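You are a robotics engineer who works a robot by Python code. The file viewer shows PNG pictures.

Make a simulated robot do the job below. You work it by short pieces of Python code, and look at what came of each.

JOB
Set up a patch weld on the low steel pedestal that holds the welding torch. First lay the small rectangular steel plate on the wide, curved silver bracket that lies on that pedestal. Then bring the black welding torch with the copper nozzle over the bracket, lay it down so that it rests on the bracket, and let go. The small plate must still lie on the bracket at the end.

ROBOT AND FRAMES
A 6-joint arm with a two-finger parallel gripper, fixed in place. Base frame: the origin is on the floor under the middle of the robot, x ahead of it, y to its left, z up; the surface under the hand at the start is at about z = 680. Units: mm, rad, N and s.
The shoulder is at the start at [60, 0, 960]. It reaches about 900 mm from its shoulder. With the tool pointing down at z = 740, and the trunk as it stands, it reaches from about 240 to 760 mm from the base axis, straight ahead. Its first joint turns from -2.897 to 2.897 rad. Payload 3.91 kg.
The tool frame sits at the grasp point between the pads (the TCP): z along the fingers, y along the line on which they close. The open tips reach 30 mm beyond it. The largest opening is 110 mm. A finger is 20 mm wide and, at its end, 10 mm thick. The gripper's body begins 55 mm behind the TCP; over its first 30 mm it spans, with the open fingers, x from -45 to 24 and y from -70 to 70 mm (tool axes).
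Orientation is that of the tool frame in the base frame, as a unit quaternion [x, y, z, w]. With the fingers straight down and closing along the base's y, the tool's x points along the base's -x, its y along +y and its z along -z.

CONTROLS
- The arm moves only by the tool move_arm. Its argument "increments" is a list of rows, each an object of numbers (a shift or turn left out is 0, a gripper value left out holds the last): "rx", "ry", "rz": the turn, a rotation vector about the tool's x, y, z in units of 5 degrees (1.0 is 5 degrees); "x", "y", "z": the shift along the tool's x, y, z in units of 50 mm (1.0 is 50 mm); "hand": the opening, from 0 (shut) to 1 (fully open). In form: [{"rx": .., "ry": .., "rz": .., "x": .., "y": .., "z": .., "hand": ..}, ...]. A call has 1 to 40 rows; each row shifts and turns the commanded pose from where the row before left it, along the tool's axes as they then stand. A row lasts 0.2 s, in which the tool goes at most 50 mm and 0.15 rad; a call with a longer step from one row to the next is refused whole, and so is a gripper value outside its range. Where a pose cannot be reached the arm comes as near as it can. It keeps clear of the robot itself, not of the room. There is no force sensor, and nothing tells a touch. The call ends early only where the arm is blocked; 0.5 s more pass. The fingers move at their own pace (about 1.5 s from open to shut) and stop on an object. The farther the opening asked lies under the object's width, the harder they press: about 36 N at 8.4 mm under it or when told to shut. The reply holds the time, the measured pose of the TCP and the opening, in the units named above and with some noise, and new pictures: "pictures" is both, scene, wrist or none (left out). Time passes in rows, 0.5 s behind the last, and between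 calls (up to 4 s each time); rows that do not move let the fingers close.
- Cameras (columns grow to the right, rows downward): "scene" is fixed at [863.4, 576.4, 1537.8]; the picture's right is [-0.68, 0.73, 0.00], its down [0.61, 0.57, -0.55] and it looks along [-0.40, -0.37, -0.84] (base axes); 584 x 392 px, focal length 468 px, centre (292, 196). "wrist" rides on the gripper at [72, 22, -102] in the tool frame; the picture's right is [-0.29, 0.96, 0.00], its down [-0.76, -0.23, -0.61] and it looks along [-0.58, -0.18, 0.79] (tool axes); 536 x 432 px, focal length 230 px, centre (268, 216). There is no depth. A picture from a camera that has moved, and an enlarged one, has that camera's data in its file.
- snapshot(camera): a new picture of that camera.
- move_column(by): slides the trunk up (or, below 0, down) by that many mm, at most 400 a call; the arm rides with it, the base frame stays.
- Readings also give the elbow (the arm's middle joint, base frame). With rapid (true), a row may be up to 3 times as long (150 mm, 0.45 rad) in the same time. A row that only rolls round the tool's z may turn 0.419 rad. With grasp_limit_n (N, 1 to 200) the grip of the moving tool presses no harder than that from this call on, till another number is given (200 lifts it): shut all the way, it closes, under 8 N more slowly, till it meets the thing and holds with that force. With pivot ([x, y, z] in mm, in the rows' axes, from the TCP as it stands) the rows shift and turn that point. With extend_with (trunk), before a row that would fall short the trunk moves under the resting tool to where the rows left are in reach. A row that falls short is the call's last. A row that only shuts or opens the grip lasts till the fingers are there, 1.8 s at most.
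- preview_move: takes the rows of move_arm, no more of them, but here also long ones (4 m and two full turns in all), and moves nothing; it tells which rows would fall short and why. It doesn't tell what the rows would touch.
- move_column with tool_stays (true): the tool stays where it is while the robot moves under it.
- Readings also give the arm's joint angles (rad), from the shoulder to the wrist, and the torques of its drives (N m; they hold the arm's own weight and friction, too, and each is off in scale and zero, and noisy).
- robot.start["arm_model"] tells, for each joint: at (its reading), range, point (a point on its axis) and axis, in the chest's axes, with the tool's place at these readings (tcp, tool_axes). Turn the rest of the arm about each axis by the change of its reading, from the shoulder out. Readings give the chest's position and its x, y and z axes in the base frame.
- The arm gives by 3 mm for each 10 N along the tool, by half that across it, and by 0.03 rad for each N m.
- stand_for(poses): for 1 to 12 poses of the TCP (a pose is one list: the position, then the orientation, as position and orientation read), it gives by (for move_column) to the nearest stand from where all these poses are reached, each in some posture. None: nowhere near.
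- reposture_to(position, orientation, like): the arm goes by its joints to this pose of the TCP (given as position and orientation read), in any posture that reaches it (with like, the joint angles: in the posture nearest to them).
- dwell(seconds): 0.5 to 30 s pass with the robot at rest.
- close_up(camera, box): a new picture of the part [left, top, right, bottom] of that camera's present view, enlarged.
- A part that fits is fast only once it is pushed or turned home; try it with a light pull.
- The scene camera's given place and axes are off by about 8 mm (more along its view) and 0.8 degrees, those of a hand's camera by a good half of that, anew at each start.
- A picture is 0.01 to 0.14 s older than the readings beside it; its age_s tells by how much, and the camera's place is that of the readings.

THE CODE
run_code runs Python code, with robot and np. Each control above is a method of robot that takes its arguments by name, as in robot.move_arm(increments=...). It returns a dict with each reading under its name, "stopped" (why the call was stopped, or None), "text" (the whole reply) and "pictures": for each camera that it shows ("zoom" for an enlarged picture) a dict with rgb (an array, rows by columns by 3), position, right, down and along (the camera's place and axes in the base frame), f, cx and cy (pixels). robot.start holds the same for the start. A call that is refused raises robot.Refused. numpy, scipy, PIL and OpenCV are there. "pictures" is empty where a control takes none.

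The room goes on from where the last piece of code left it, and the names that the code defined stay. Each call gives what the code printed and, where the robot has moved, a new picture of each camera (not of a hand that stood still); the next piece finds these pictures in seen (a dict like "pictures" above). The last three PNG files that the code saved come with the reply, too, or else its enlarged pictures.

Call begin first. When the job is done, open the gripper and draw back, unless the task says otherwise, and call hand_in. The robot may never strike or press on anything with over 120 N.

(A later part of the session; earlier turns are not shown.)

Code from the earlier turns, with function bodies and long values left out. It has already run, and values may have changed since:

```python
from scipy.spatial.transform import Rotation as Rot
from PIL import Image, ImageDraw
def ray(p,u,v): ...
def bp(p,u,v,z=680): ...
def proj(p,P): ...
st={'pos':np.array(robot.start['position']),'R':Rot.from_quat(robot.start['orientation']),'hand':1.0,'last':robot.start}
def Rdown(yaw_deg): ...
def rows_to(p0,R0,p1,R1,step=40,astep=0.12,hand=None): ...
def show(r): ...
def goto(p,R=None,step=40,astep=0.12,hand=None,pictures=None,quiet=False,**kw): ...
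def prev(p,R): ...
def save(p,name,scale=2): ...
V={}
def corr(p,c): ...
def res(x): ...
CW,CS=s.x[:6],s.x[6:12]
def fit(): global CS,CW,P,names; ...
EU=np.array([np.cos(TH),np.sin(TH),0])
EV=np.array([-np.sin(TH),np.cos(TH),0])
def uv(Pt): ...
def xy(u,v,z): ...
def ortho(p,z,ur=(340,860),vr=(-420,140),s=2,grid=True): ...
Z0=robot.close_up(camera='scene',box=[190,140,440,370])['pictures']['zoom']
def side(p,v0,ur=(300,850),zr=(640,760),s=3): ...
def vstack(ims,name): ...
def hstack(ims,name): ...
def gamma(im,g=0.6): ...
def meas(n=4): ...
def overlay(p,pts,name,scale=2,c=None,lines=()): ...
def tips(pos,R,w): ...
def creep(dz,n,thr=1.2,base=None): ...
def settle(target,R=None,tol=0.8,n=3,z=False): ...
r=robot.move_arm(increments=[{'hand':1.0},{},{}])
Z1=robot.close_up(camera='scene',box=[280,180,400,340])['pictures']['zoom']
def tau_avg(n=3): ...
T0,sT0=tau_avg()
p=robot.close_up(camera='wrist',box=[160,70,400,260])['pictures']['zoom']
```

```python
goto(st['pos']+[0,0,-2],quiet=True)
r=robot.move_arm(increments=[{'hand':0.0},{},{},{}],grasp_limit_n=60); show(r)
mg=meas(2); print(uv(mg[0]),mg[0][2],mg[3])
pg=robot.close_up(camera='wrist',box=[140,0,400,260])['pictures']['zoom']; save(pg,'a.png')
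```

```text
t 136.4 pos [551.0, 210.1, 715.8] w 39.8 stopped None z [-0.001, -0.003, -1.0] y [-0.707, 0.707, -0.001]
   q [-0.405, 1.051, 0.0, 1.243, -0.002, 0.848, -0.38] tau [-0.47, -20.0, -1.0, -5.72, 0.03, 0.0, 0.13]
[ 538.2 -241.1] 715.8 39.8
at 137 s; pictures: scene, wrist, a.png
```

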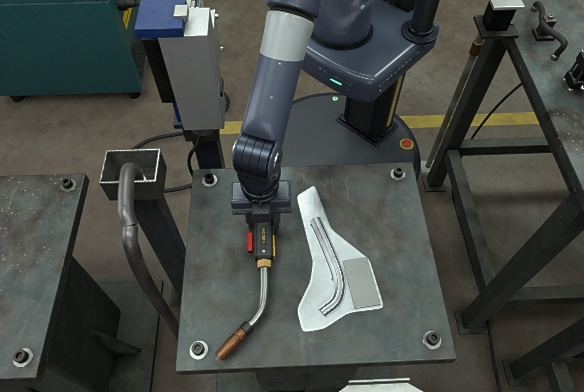

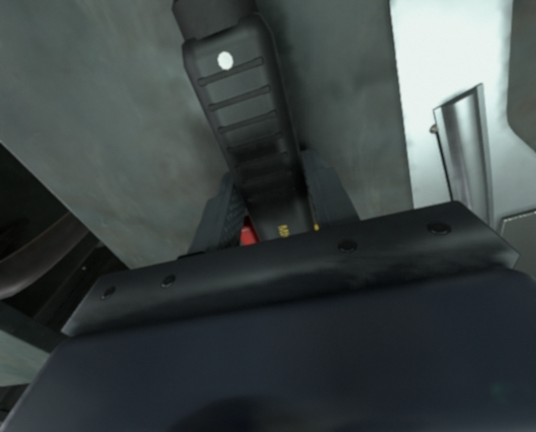

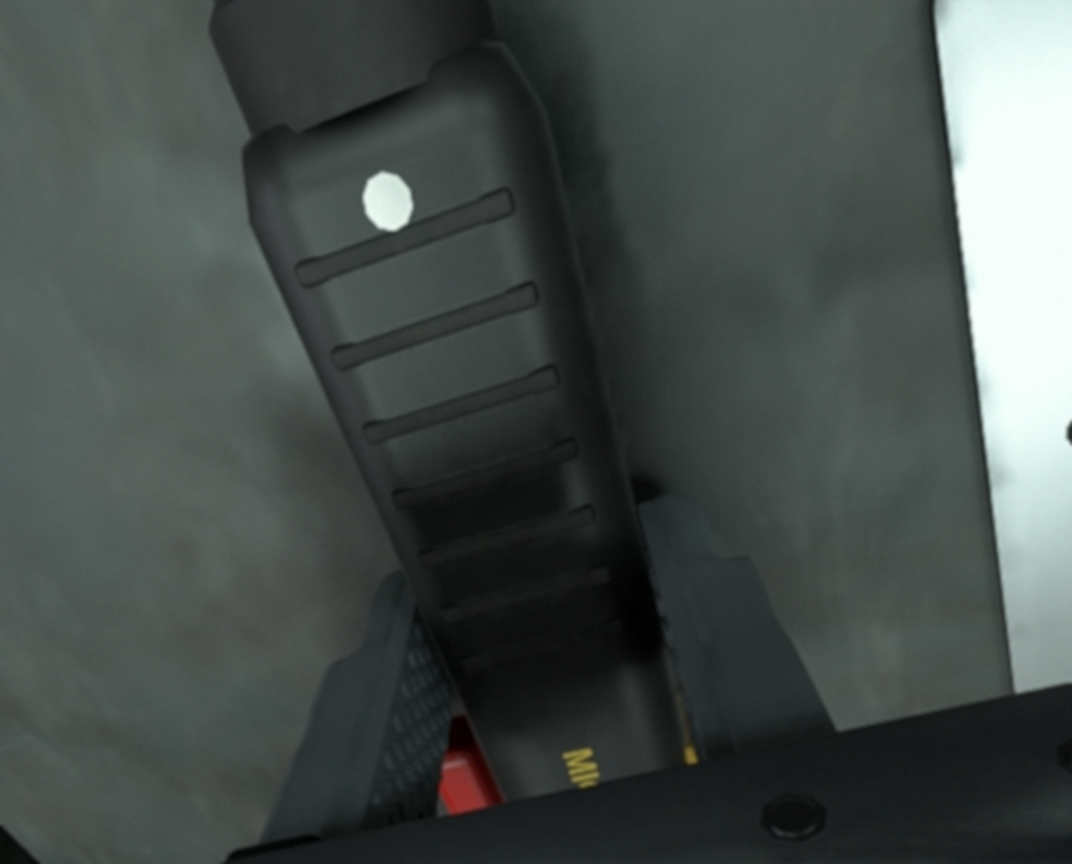

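```python
goto(st['pos']+[0,0,17],step=3)
m=meas(4); print(uv(m[0]),m[0][2],m[3],m[2].round(2).tolist())
p=robot.close_up(camera='wrist',box=[140,0,400,260])['pictures']['zoom']; save(p,'a.png')
p=robot.close_up(camera='scene',box=[170,130,400,370])['pictures']['zoom']; save(p,'b.png')
```

```text
t 139.0 pos [551.0, 210.0, 731.3] w 39.8 stopped None z [-0.006, -0.0, -1.0] y [-0.706, 0.708, 0.004]
   q [-0.403, 1.019, 0.0, 1.246, 0.002, 0.88, -0.382] tau [-0.36, -25.01, -0.95, -7.04, -0.03, -0.07, 0.13]
[ 538.  -241.2] 731.025 39.8 [-0.46, -24.32, -0.83, -7.32, -0.04, -0.02, 0.16]
at 141 s; pictures: scene, wrist, a.png, b.png
```

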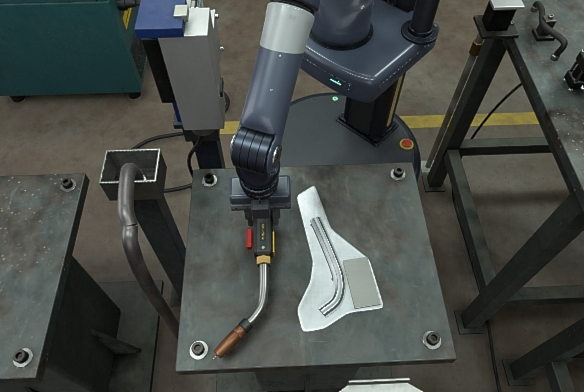

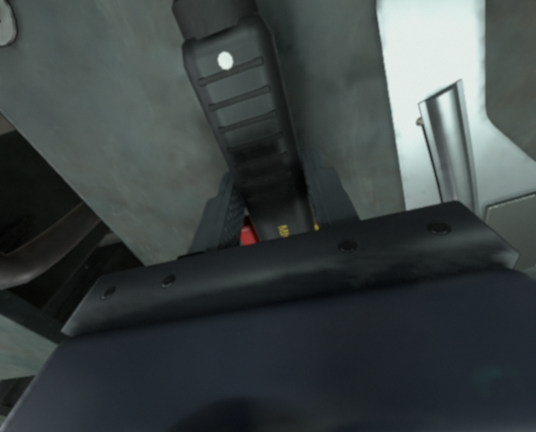

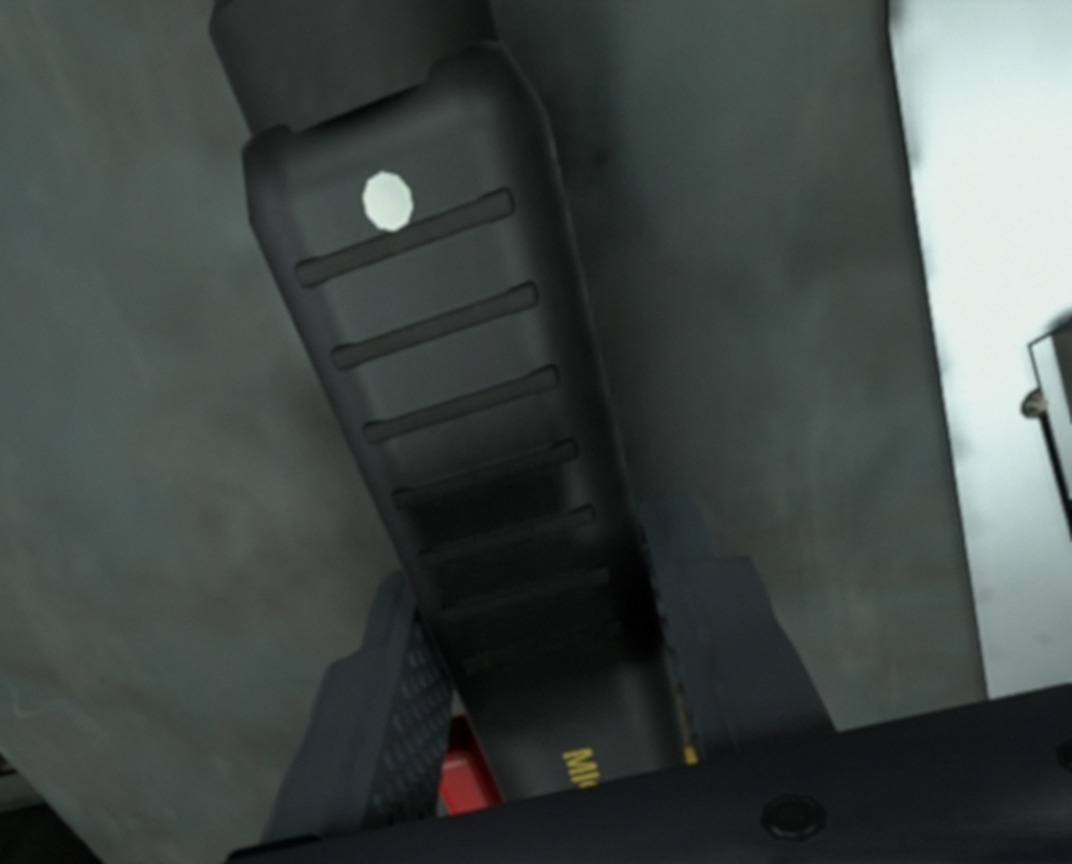

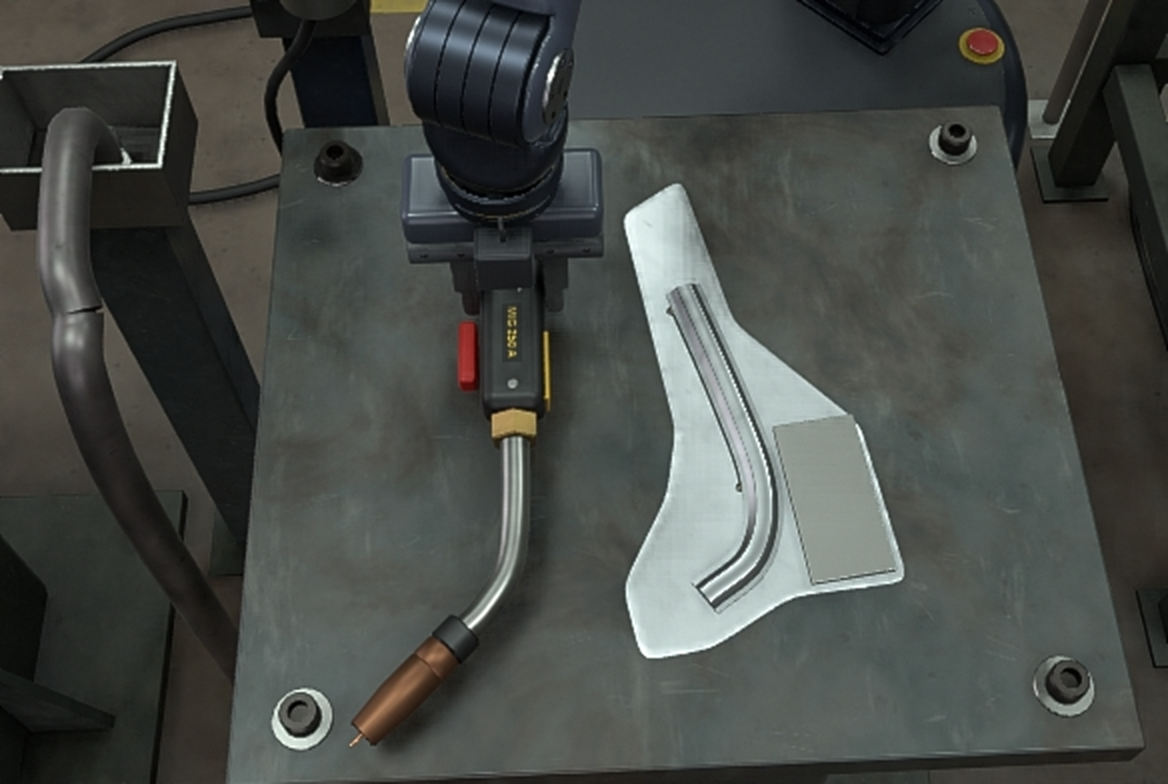

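```python
goto(xy(538,-241.3,752),Rdown(45),step=5)
T1,sT1=tau_avg(); print(T1.round(3).tolist(),sT1.round(2).tolist()); dT=T1-T0; print(dT.round(3).tolist())
AM=robot.start['arm_model']
def axes_at(r):
    q=np.array(r['joint angles']); C=np.array(r['chest axes']).T; c0=np.array(r['chest position'])
    R=Rot.identity(); t=np.zeros(3); out=[]
    for i in range(7):
        a=np.array(AM['axis'][i]); pt=np.array(AM['point'][i])
        aw=R.apply(a); pw=R.apply(pt)+t; out.append((C@aw,C@pw+c0))
        if np.linalg.norm(a)>0:
            Ri=Rot.from_rotvec(aw*(q[i]-AM['at'][i])); t=Ri.apply(t-pw)+pw; R=Ri*R
    return out,C@(R.apply(AM['tcp'])+t)+c0
r=robot.dwell(seconds=.5); ax,tcp=axes_at(r); print(tcp,r['position'])
def wrench(r,dT):
    ax,tcp=axes_at(r); tcp=tcp+np.array([0,0,-19]); A=[];b=[]
    sig=[.08,.2,1,.12,.015,.015,.015]
    for i in (0,1,3,4,5,6):
        a,pt=ax[i]; A.append(np.concatenate([np.cross(a,(tcp-pt)/1000),a])/sig[i]); b.append(-dT[i]/sig[i])
    A=np.array(A);b=np.array(b)
    x=np.linalg.lstsq(A,b,rcond=None)[0]; print('full F(u,v,z)',np.round([x[:3]@EU,x[:3]@EV,x[2]],2).tolist(),'M',np.round([x[3:]@EU,x[3:]@EV,x[5]],3).tolist())
    A2=A[:,[2,3,4]]; y=np.linalg.lstsq(A2,b,rcond=None)[0]; M=np.array([y[1],y[2],0]); 
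    print('gravity only: Fz',y[0].round(2),'CoM du',(M@EV/-y[0]*1000).round(1),'dv',(M@EU/y[0]*1000).round(1),'res',(A2@y-b).round(1))
wrench(r,dT)
```

```text
t 142.3 pos [552.2, 209.9, 753.5] w 39.8 stopped None z [-0.006, -0.0, -1.0] y [-0.706, 0.708, 0.004]
   q [-0.4, 0.979, 0.0, 1.244, 0.003, 0.92, -0.386] tau [-0.27, -24.19, -0.75, -8.0, -0.07, 0.09, 0.08]
[-0.48, -24.109, -0.856, -7.585, -0.083, 0.024, 0.134] [0.11, 0.11, 0.13, 0.06, 0.02, 0.03, 0.01]
[0.069, -3.776, -0.122, -1.651, -0.061, -0.067, -0.031]
[552.5 206.8 754.8] [552.4, 208.9, 753.2]
full F(u,v,z) [0.65, -0.06, -6.95] M [0.095, 0.188, -0.03]
gravity only: Fz -6.74 CoM du 5.0 dv -15.2 res [ 0.9 -0.6  0.7 -0.  -0.  -2. ]
at 154 s; pictures: scene, wrist
```

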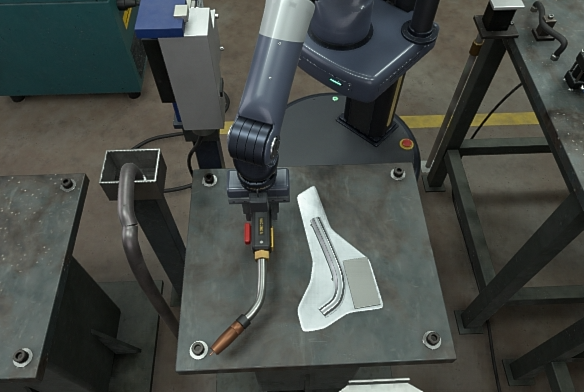

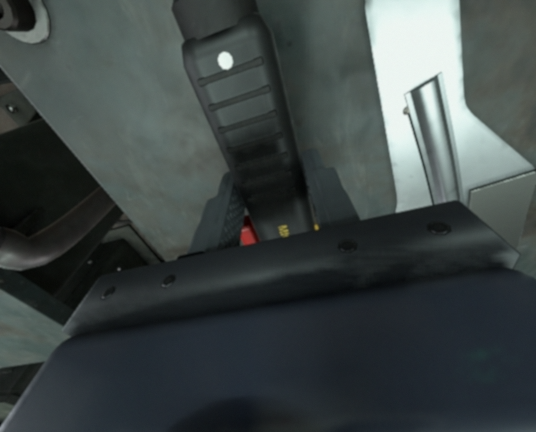

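```python
goto(xy(560,-175,755),step=8)
m=meas(3); print(m[2].round(2).tolist())
p=robot.close_up(camera='scene',box=[170,110,420,390])['pictures']['zoom']; save(p,'a.png')
goto(xy(595,-125,755),step=8)
m=meas(3); print(m[2].round(2).tolist())
p=robot.close_up(camera='scene',box=[170,110,420,390])['pictures']['zoom']; save(p,'b.png')
```

```text
t 156.1 pos [519.6, 271.7, 755.0] w 39.8 stopped None z [-0.003, 0.003, -1.0] y [-0.706, 0.708, 0.004]
   q [-0.531, 0.97, 0.0, 1.251, 0.005, 0.92, -0.255] tau [-0.05, -23.84, -0.7, -7.51, 0.05, -0.02, 0.12]
[0.02, -23.96, -1.01, -7.74, -0.08, 0.05, 0.18]
t 159.6 pos [510.7, 330.9, 756.6] w 39.8 stopped None z [-0.003, 0.003, -1.0] y [-0.706, 0.708, 0.004]
   q [-0.632, 1.023, 0.0, 1.138, 0.005, 0.979, -0.154] tau [-0.08, -25.17, -0.92, -7.91, 0.06, 0.01, 0.1]
[-0.45, -25.29, -0.73, -7.88, -0.03, 0.03, 0.14]
at 161 s; pictures: scene, wrist, a.png, b.png
```

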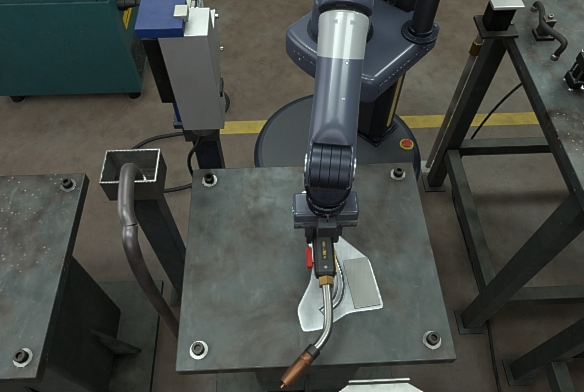

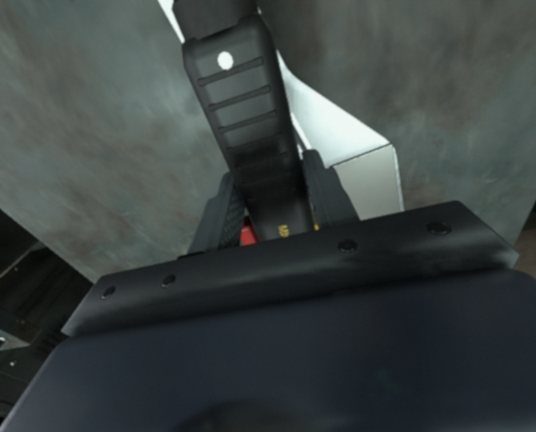

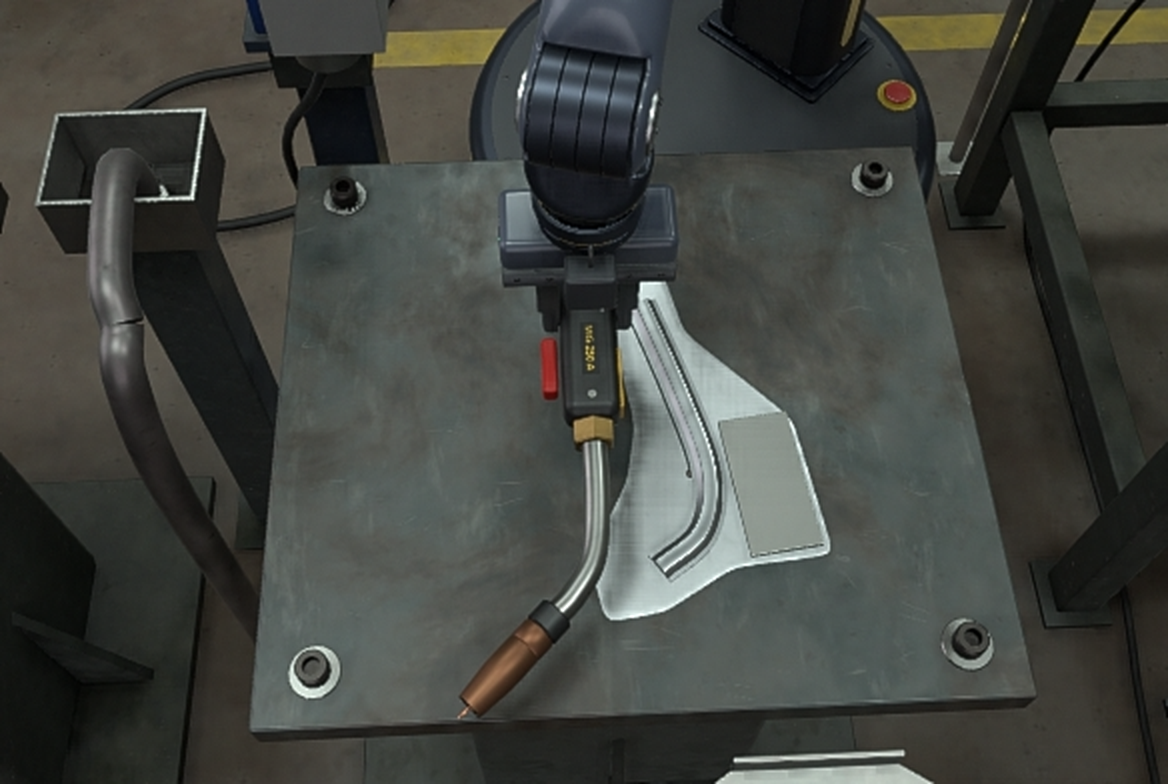

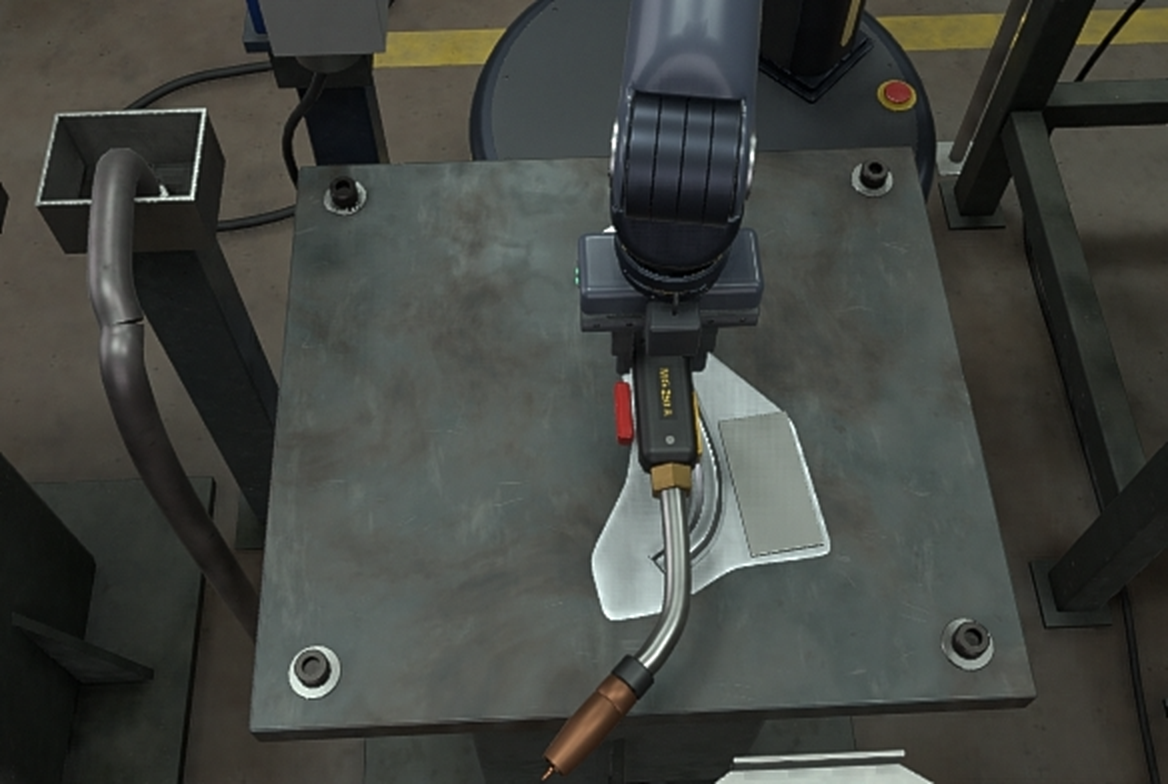

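```python
goto(xy(633,-105,752),step=8)
goto(xy(633,-105,731),step=4)
m=settle(xy(633,-105,731))
def tilt(R): 
    z=R.apply([0,0,1]); y=R.apply([0,1,0]); return np.round([z@EU,z@EV,np.degrees(np.arctan2(-y@EU,y@EV))],4).tolist()
print(tilt(m[1]),'at grasp',tilt(mg[1]))
p=robot.close_up(camera='scene',box=[270,200,420,392])['pictures']['zoom']; save(p,'a.png')
p=robot.snapshot(camera='wrist')['pictures']['wrist']; save(p,'b.png')
```

```text
t 162.8 pos [522.8, 370.5, 753.5] w 39.8 stopped None z [-0.007, -0.003, -1.0] y [-0.707, 0.707, 0.003]
   q [-0.674, 1.11, 0.0, 0.965, 0.002, 1.072, -0.115] tau [-0.92, -27.72, -0.41, -10.7, 0.33, -0.87, 0.28]
t 164.3 pos [523.0, 372.4, 733.7] w 39.8 stopped None z [-0.013, -0.01, -1.0] y [-0.706, 0.708, 0.002]
   q [-0.675, 1.152, 0.0, 0.949, 0.002, 1.054, -0.11] tau [-0.78, -26.73, -0.75, -9.41, 0.13, -0.68, 0.23]
at [ 633.1 -105.1] 731.9 cmd [ 634.1 -102.7] 731.0
[-0.0137, 0.0035, 0.1766] at grasp [0.0002, -0.0022, 0.0282]
at 168 s; pictures: scene, wrist, a.png, b.png
```

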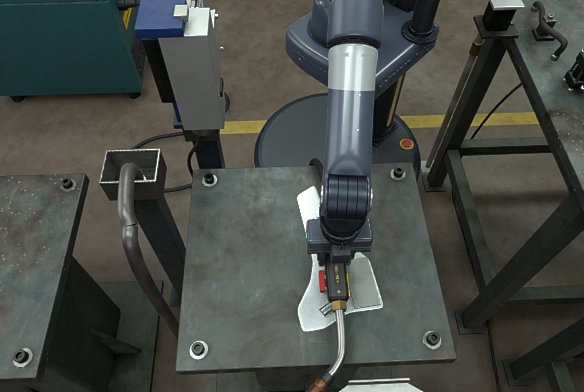

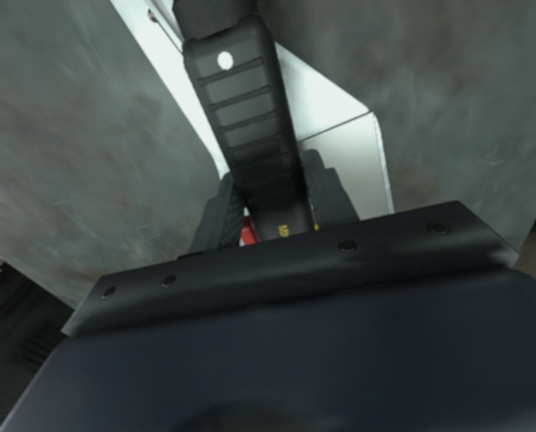

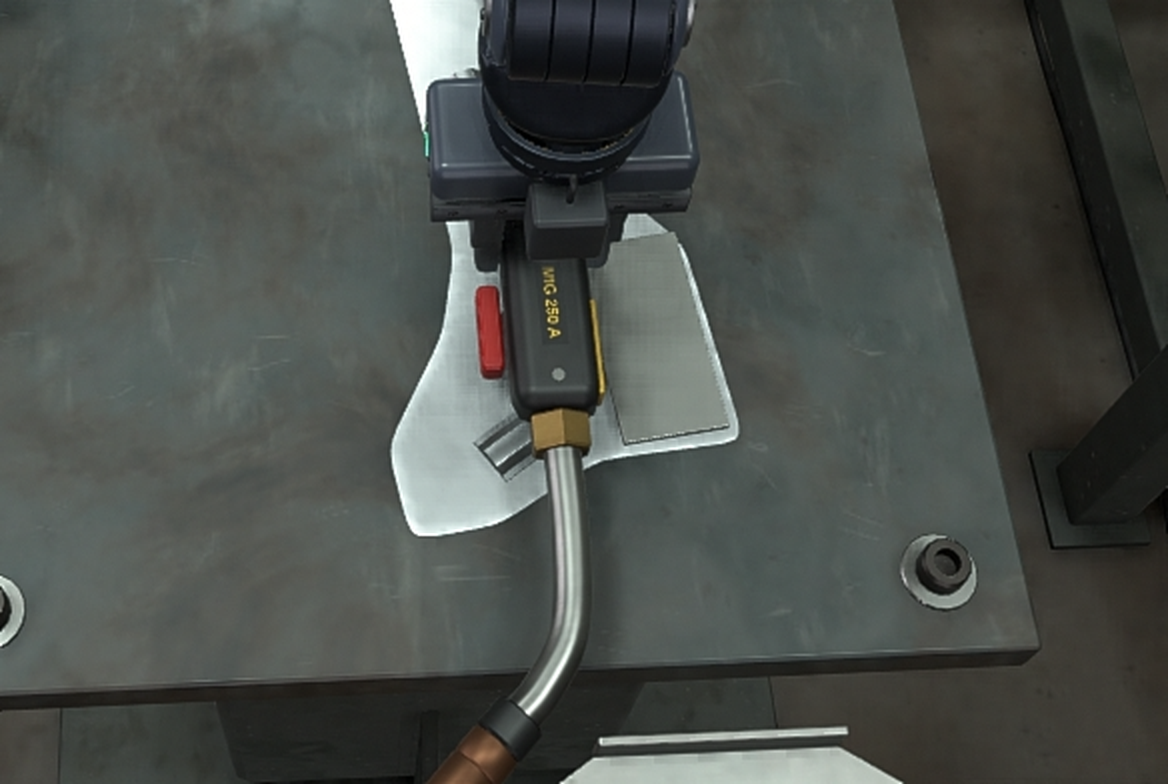

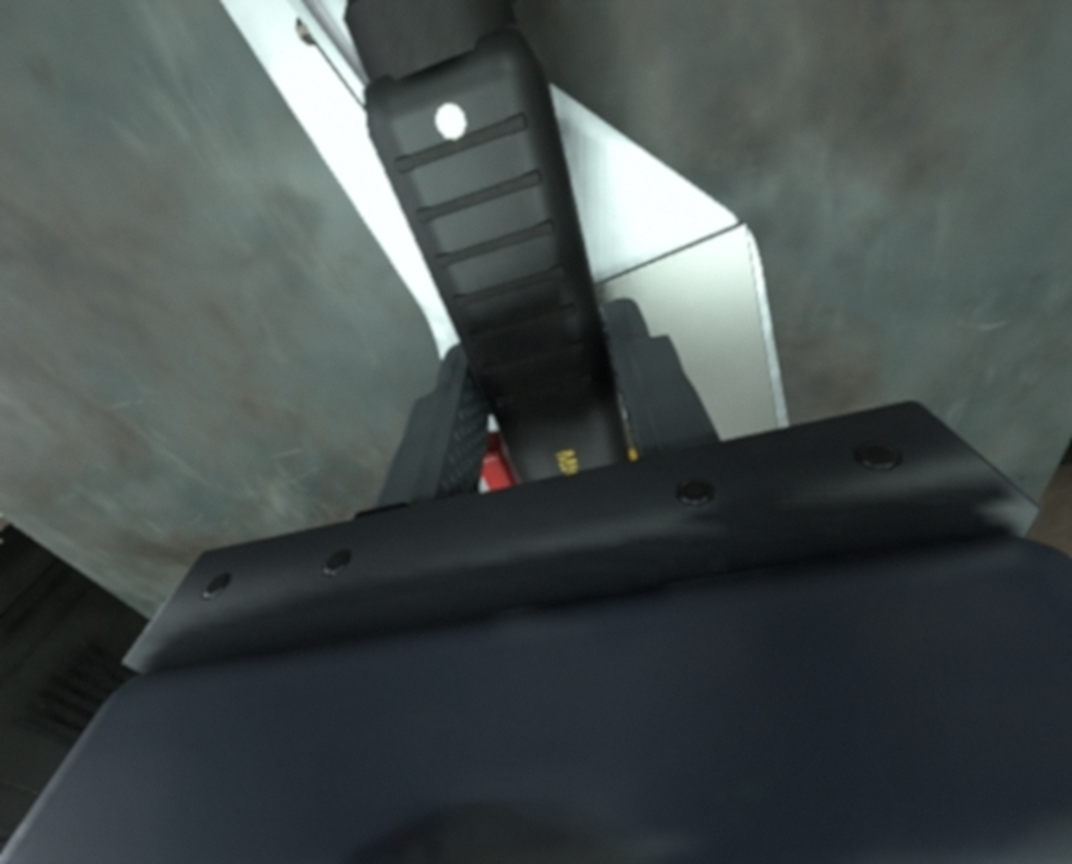

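```python
m=meas(6); print(m[2].round(2).tolist(),tilt(m[1]))
p=robot.close_up(camera='scene',box=[270,130,380,230])['pictures']['zoom']; gamma(Image.fromarray(p['rgb']),.7).resize((1168,784),Image.LANCZOS).save('a.png')
```

```text
[-1.01, -27.57, -0.8, -10.04, 0.29, -1.1, 0.28] [-0.0137, 0.0035, 0.1766]
at 171 s; pictures: scene, wrist, a.png
```

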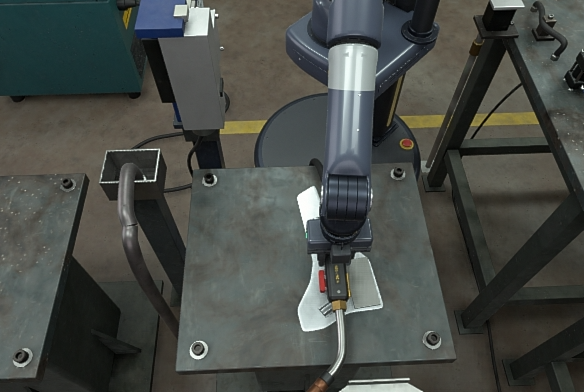

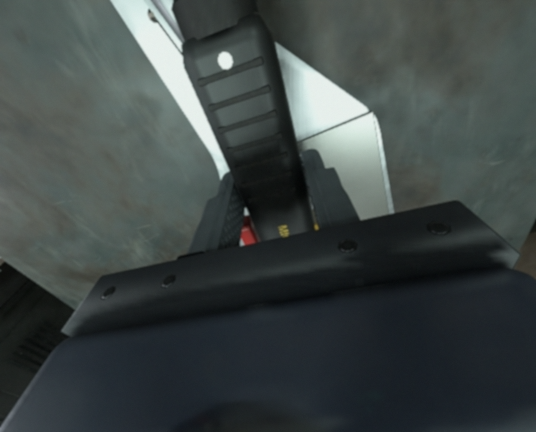

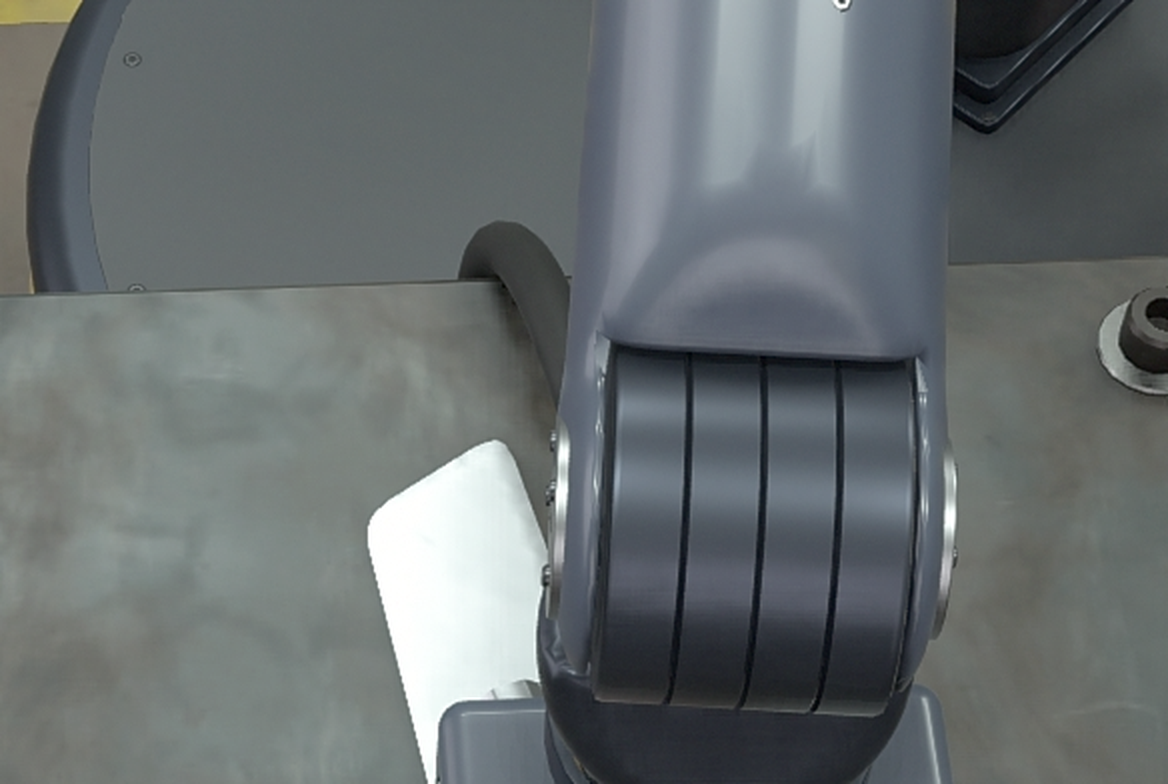

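```python
for du in (-3,-3,-3):
    goto(st['pos']+du*EU,step=1.5,quiet=True)
    m=meas(4); print(uv(m[0]),m[0][2].round(1),m[2].round(2).tolist(),tilt(m[1]))
p=robot.close_up(camera='scene',box=[270,130,380,230])['pictures']['zoom']; gamma(Image.fromarray(p['rgb']),.7).save('a.png')
```

```text
[ 629.8 -104.7] 732.3 [-0.95, -26.48, -0.8, -8.9, 0.15, -0.75, 0.21] [-0.0145, 0.0017, -0.0783]
[ 628.1 -104.9] 733.3 [-0.6, -26.3, -0.73, -8.79, 0.12, -0.68, 0.21] [-0.0145, 0.0017, -0.0783]
[ 624.4 -105.1] 734.2 [-0.7, -26.3, -0.88, -8.84, 0.1, -0.65, 0.2] [-0.0137, 0.0035, 0.0268]
at 180 s; pictures: scene, wrist, a.png
```

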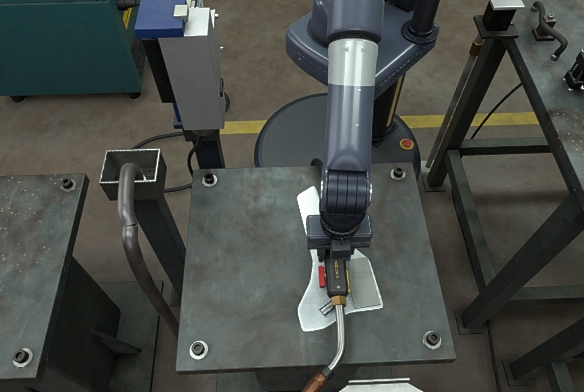

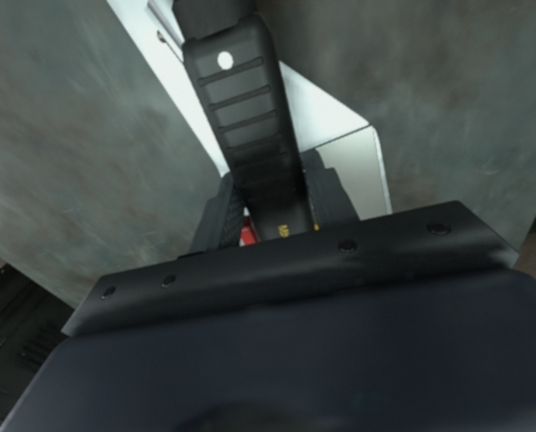

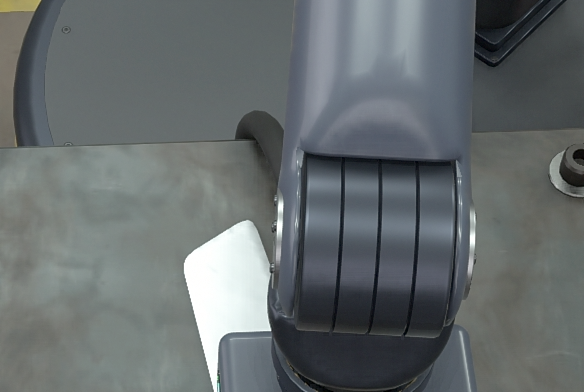

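```python
def rot_base(axis,ang): return Rot.from_rotvec(np.array(axis)*ang)
# z tilts toward +u for a turn about -EV
Rl=rot_base(EV,-0.011)*Rdown(45); print(tilt(Rl))
goto(st['pos']+[0,0,-4],Rl,step=2,quiet=True)
m=meas(2); print(uv(m[0]),m[0][2],tilt(m[1]))
def creep2(dz,n,thr=2.0):
    m0=meas(3); t0=m0[2][1]
    for i in range(n):
        goto(st['pos']+[0,0,-dz],quiet=True)
        m=meas(2); off=m[0][2]-st['pos'][2]
        print('cmd %.1f'%st['pos'][2],uv(m[0]),'z %.1f off %.1f'%(m[0][2],off),m[2].round(2).tolist(),tilt(m[1]))
        if m[2][1]-t0>thr: return True
    return False
creep2(1,12)
```

```text
[0.011, 0.0, 0.0]
[ 624.8 -104.5] 729.6 [-0.0063, 0.0004, 0.0281]
cmd 726.0 [ 625.1 -105.1] z 728.4 off 2.4 [-0.46, -25.96, -0.77, -8.48, 0.06, -0.72, 0.2] [-0.0082, 0.0012, -0.0779]
cmd 725.0 [ 625.1 -105.1] z 727.8 off 2.8 [-0.65, -25.98, -0.88, -8.72, 0.06, -0.66, 0.16] [-0.0078, 0.0021, -0.0781]
cmd 724.0 [ 623.9 -105.1] z 726.2 off 2.2 [-0.52, -26.01, -0.8, -8.16, 0.12, -0.69, 0.16] [-0.0078, 0.0021, -0.0781]
cmd 723.0 [ 624.6 -105. ] z 726.6 off 3.6 [-0.32, -25.13, -0.78, -7.84, 0.11, -0.54, 0.22] [-0.0037, 0.0015, 0.0281]
cmd 722.0 [ 624.7 -105. ] z 726.2 off 4.2 [-0.55, -23.99, -0.8, -7.09, 0.11, -0.52, 0.16] [0.0013, 0.0005, -0.0247]
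at 191 s; pictures: scene, wrist
```

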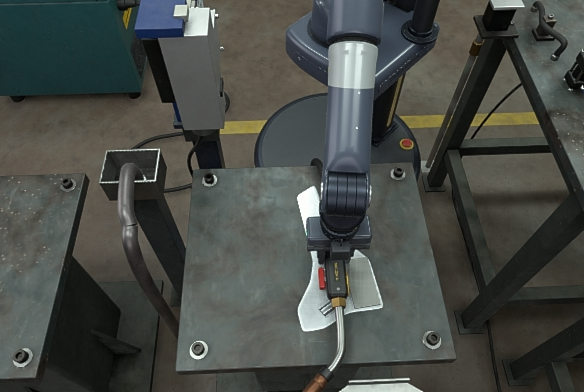

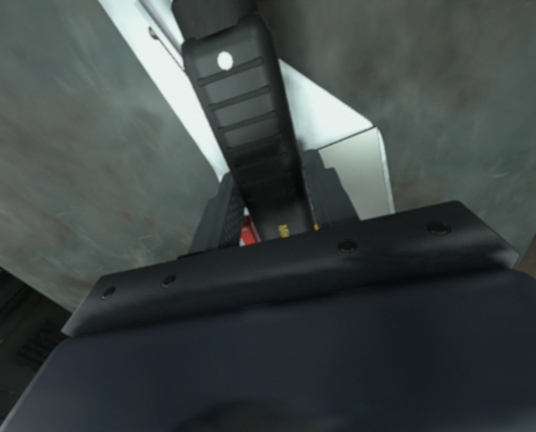

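```python
goto(st['pos']+[0,0,-1],quiet=True)
m=meas(2); print(uv(m[0]),m[0][2],m[2].round(2).tolist(),tilt(m[1]))
def zw(): return robot.close_up(camera='wrist',box=[140,0,400,260])['pictures']['zoom']
def zs(): return robot.close_up(camera='scene',box=[290,240,400,392])['pictures']['zoom']
def I(p): return Image.fromarray(p['rgb'])
w0=zw();s0=zs()
r=robot.move_arm(increments=[{'hand':45/110},{},{}]); show(r)
w1=zw();s1=zs()
robot.dwell(seconds=3)
m=meas(2); print(uv(m[0]),m[0][2],m[3],m[2].round(2).tolist(),tilt(m[1]))
w2=zw();s2=zs()
hstack([gamma(I(p),.75) for p in (w0,w1,w2)],'a.png'); hstack([I(p) for p in (s0,s1,s2)],'b.png')
```

```text
[ 624.8 -105. ] 726.1 [-0.63, -23.44, -0.97, -7.41, 0.12, -0.61, 0.15] [0.0026, 0.0011, -0.0776]
t 193.5 pos [517.1, 367.6, 723.4] w 44.4 stopped None z [0.006, 0.007, -1.0] y [-0.707, 0.707, 0.001]
   q [-0.677, 1.141, 0.0, 1.011, 0.002, 0.979, -0.108] tau [-0.75, -22.74, -1.04, -6.09, -0.06, 0.06, 0.11]
[ 625.4 -105.7] 723.4 44.4 [-0.4, -22.35, -0.7, -6.05, -0.03, 0.04, 0.15] [0.0089, 0.0006, 0.0284]
at 198 s; pictures: scene, wrist, a.png, b.png
```

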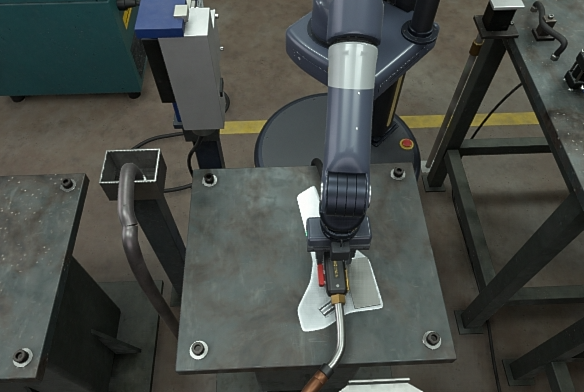

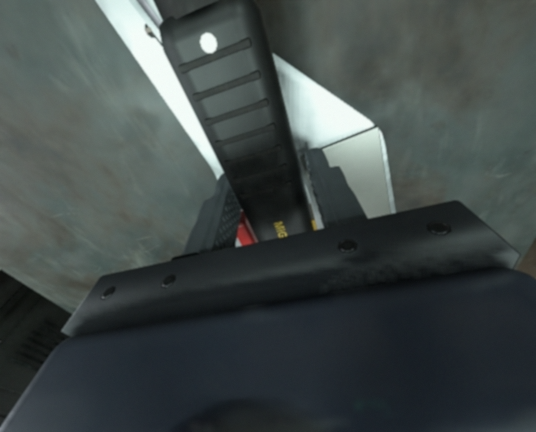

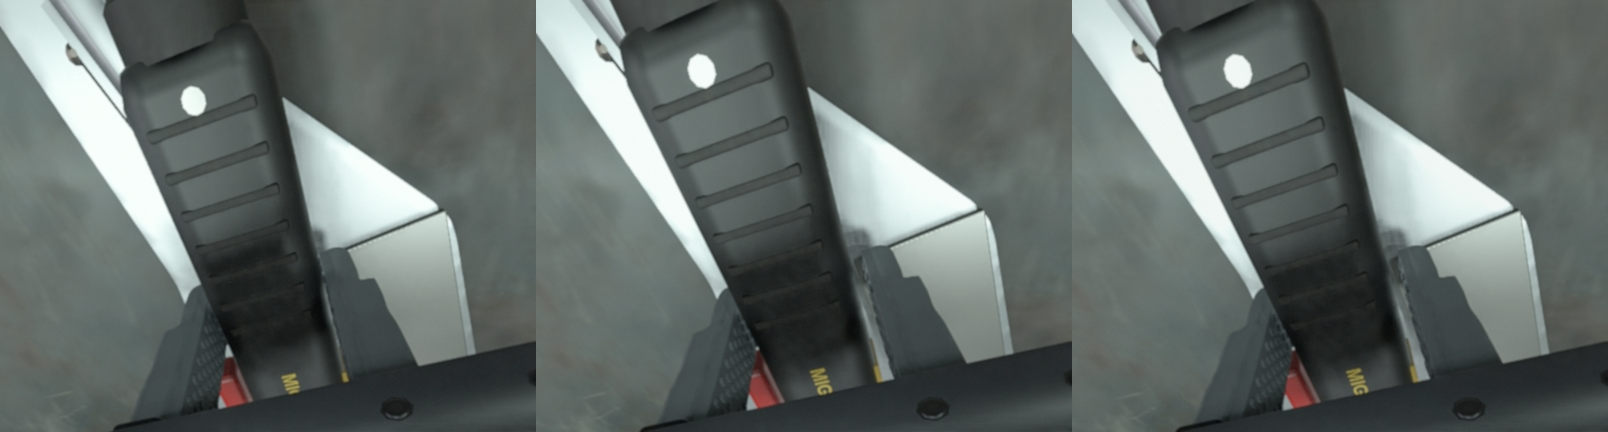

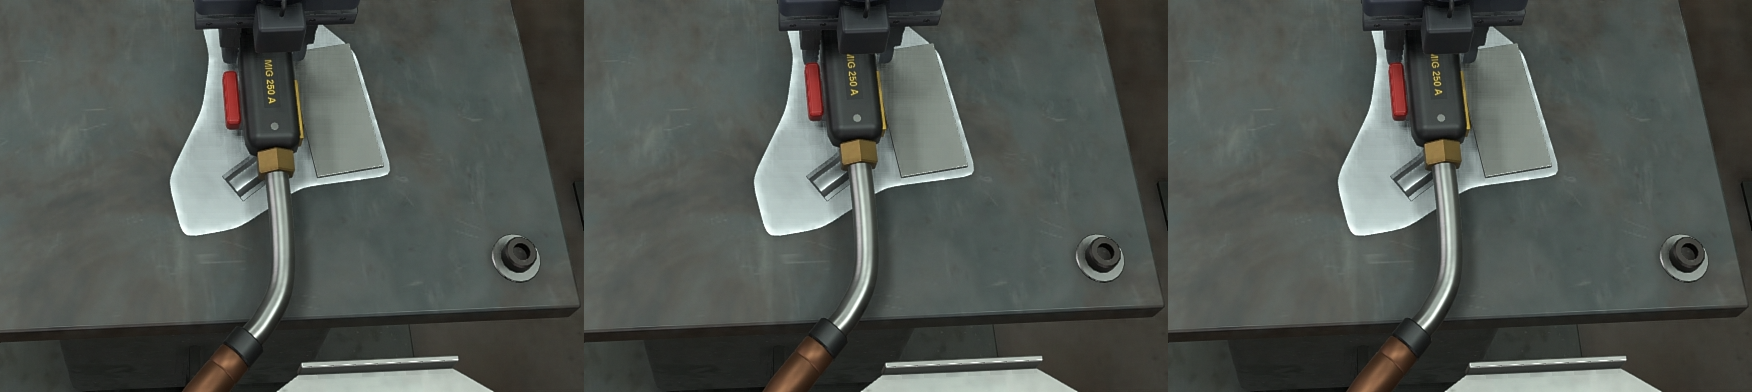

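```python
def dot(p,uv0,rad=22):
    g=p['rgb'].astype(float).mean(2); x,y=map(int,uv0); sub=g[max(0,y-rad):y+rad,max(0,x-rad):x+rad]; ys,xs=np.nonzero(sub>0.5*(sub.max()+np.median(sub)))
    return xs.mean()+max(0,x-rad)+.5, ys.mean()+max(0,y-rad)+.5
d0=dot(pg,(194,100)); a0=bp(corr(pg,CW),*d0,712.2); print('at grasp',d0,uv(a0))
d1=dot(w0,(193,100)); print('set down',d1,uv(bp(corr(w0,CW),*d1,722.5)))
d2=dot(w2,(166,71)); print('now',d2,uv(bp(corr(w2,CW),*d2,722.5)))
for s_,px in ((s0,(275,126)),(s2,(273,118))):
    d=dot(s_,px,7); print(uv(bp(corr(s_,CS),*d,721)))
hstack([gamma(ortho(corr(p,CW),721,ur=(520,680),vr=(-160,-50),s=5),.6) for p in (w0,w2)]+[gamma(ortho(corr(p,CS),712,ur=(590,750),vr=(-160,-50),s=5),.7) for p in (s2,)],'a.png')
```

```text
at grasp (np.float64(193.89483394833948), np.float64(100.78044280442805)) [ 470.  -241.5]
set down (np.float64(193.51639344262296), np.float64(100.98451730418944)) [ 557.6 -104.9]
now (np.float64(165.96853146853147), np.float64(71.33496503496504)) [ 552.4 -106.6]
[ 697.4 -105.3]
[ 691.  -105.7]
at 198 s; pictures: a.png
```

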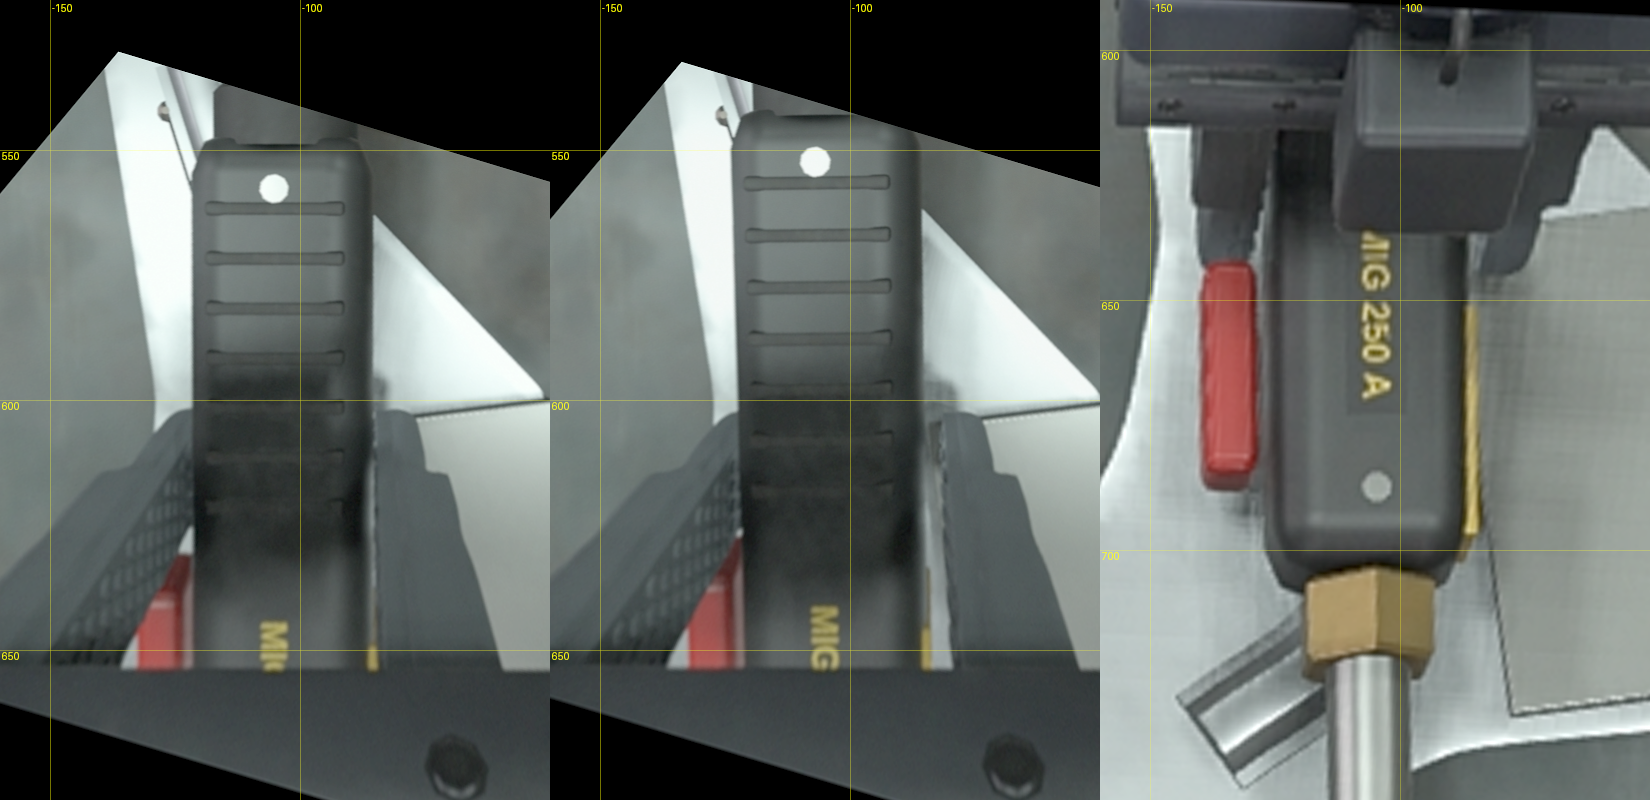

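```python
Rl=rot_base(EV,-0.002)*Rdown(45.5)
goto(st['pos']-6.5*EU+[0,0,2.5],Rl,step=2,quiet=True)
m=meas(2); print(uv(m[0]),m[0][2],m[3],m[2].round(2).tolist(),tilt(m[1]))
w3=zw(); print(dot(w3,(190,97),30), uv(bp(corr(w3,CW),*dot(w3,(190,97),30),722.5)))
r=robot.move_arm(increments=[{'hand':0.0},{},{}],grasp_limit_n=60); show(r)
mg2=meas(2); w4=zw(); print(dot(w4,(190,97),30),uv(mg2[0]),mg2[0][2],tilt(mg2[1]))
hstack([gamma(I(p),.75) for p in (w3,w4,zs())],'a.png')
```

```text
[ 620.2 -105.7] 725.3499999999999 44.4 [-0.48, -21.98, -0.92, -6.32, -0.02, 0.08, 0.12] [0.0, 0.0, 0.5395]
(np.float64(184.9584013050571), np.float64(102.55872756933115)) [ 550.7 -108.5]
t 200.6 pos [513.1, 363.6, 725.2] w 39.7 stopped None z [0.0, 0.0, -1.0] y [-0.714, 0.7, 0.0]
   q [-0.675, 1.127, 0.0, 1.033, 0.0, 0.979, -0.119] tau [-0.66, -22.04, -0.68, -6.27, 0.01, 0.05, 0.13]
(np.float64(190.66584564860426), np.float64(100.7512315270936)) [ 619.9 -105.7] 725.1 [0.0, 0.0, 0.5395]
at 202 s; pictures: scene, wrist, a.png
```

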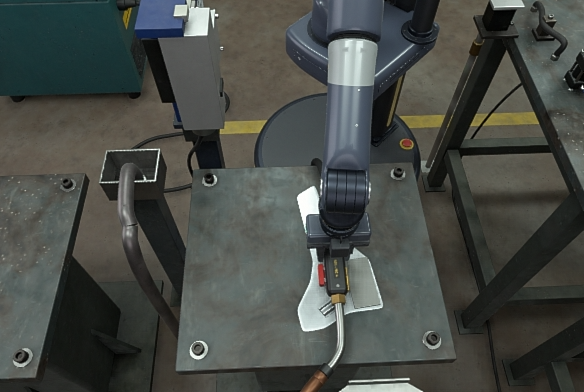

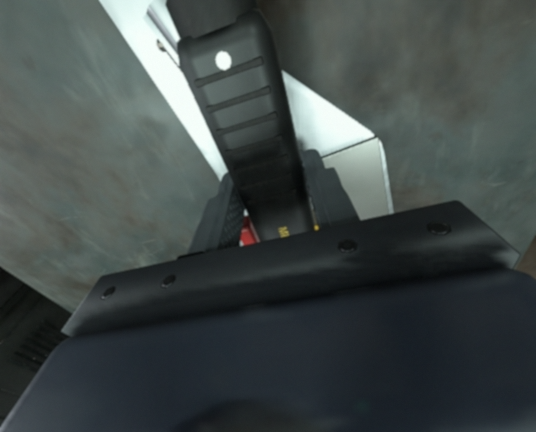

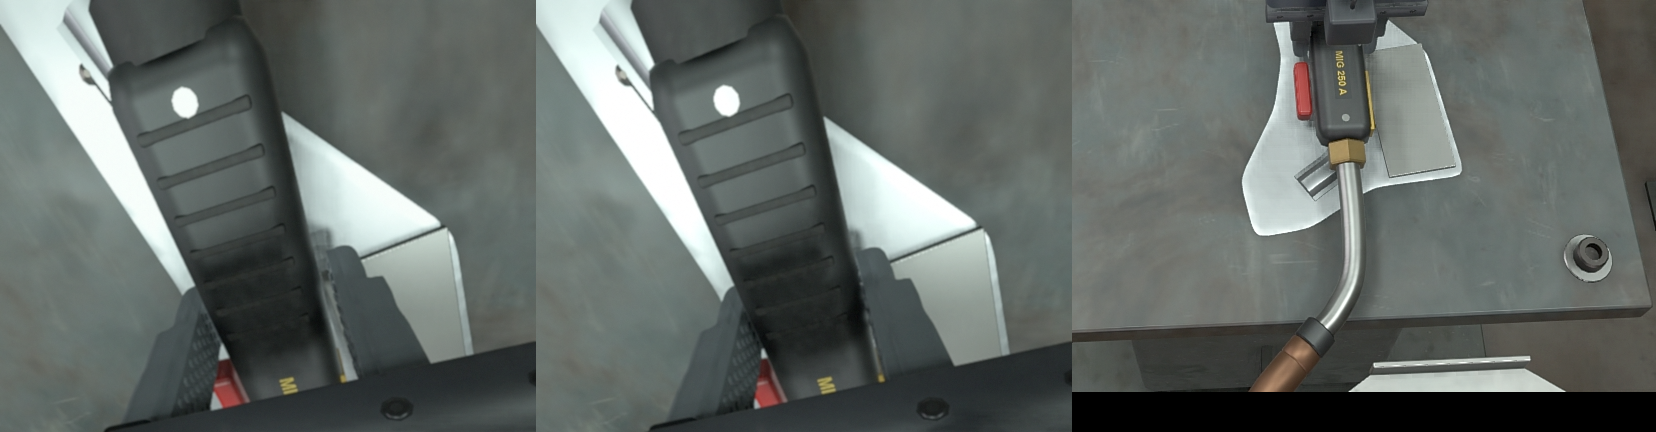

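```python
goto(st['pos']+[0,0,9],step=2,quiet=True)
zc=st['pos'][2]
for u_,v_,hd in ((620,-104,1),(610,-105,4),(600,-106,7),(590,-107,10),(580,-109,12),(570,-111,13),(560,-113,14),(550,-115,15),(540,-117,15)):
    goto(xy(u_,v_,zc),Rdown(45+hd),step=3,astep=0.02,quiet=True)
    m=meas(4); print(uv(m[0]),m[0][2].round(1),m[2].round(2).tolist(),tilt(m[1]))
p=robot.close_up(camera='scene',box=[230,130,420,390])['pictures']['zoom']; save(p,'a.png')
```

```text
[ 619.7 -105.4] 731.8 [-0.81, -26.67, -0.73, -9.24, 0.05, -0.69, 0.16] [-0.0126, 0.0008, 1.1561]
[ 609.8 -106.1] 734.0 [-0.44, -25.99, -0.83, -8.27, -0.12, -0.35, 0.06] [-0.0101, 0.0017, 3.5646]
[ 600.5 -108.8] 734.4 [-0.53, -25.68, -0.89, -8.46, -0.07, -0.28, 0.1] [-0.0037, 0.0076, 6.5914]
[ 590.9 -109.3] 735.4 [-0.57, -25.04, -0.84, -7.77, -0.07, -0.15, 0.11] [0.0019, -0.0006, 9.9244]
[ 581.7 -110.3] 734.1 [-0.48, -24.64, -0.64, -7.61, -0.1, 0.0, 0.15] [-0.0011, -0.0038, 11.7181]
[ 571.5 -111.6] 734.0 [-0.61, -24.23, -0.8, -7.39, -0.06, -0.01, 0.16] [-0.0019, 0.0006, 12.742]
[ 561.3 -115.6] 734.6 [-0.45, -23.88, -0.74, -7.04, -0.03, 0.02, 0.16] [-0.0019, 0.0005, 13.9214]
[ 552.2 -117.2] 734.4 [-0.41, -23.35, -0.68, -7.21, -0.06, 0.02, 0.16] [0.0005, 0.0019, 14.7457]
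[ 541.1 -119.1] 733.4 [-0.18, -22.96, -0.85, -6.72, -0.05, -0.02, 0.13] [0.0005, 0.0019, 14.7457]
at 231 s; pictures: scene, wrist, a.png
```

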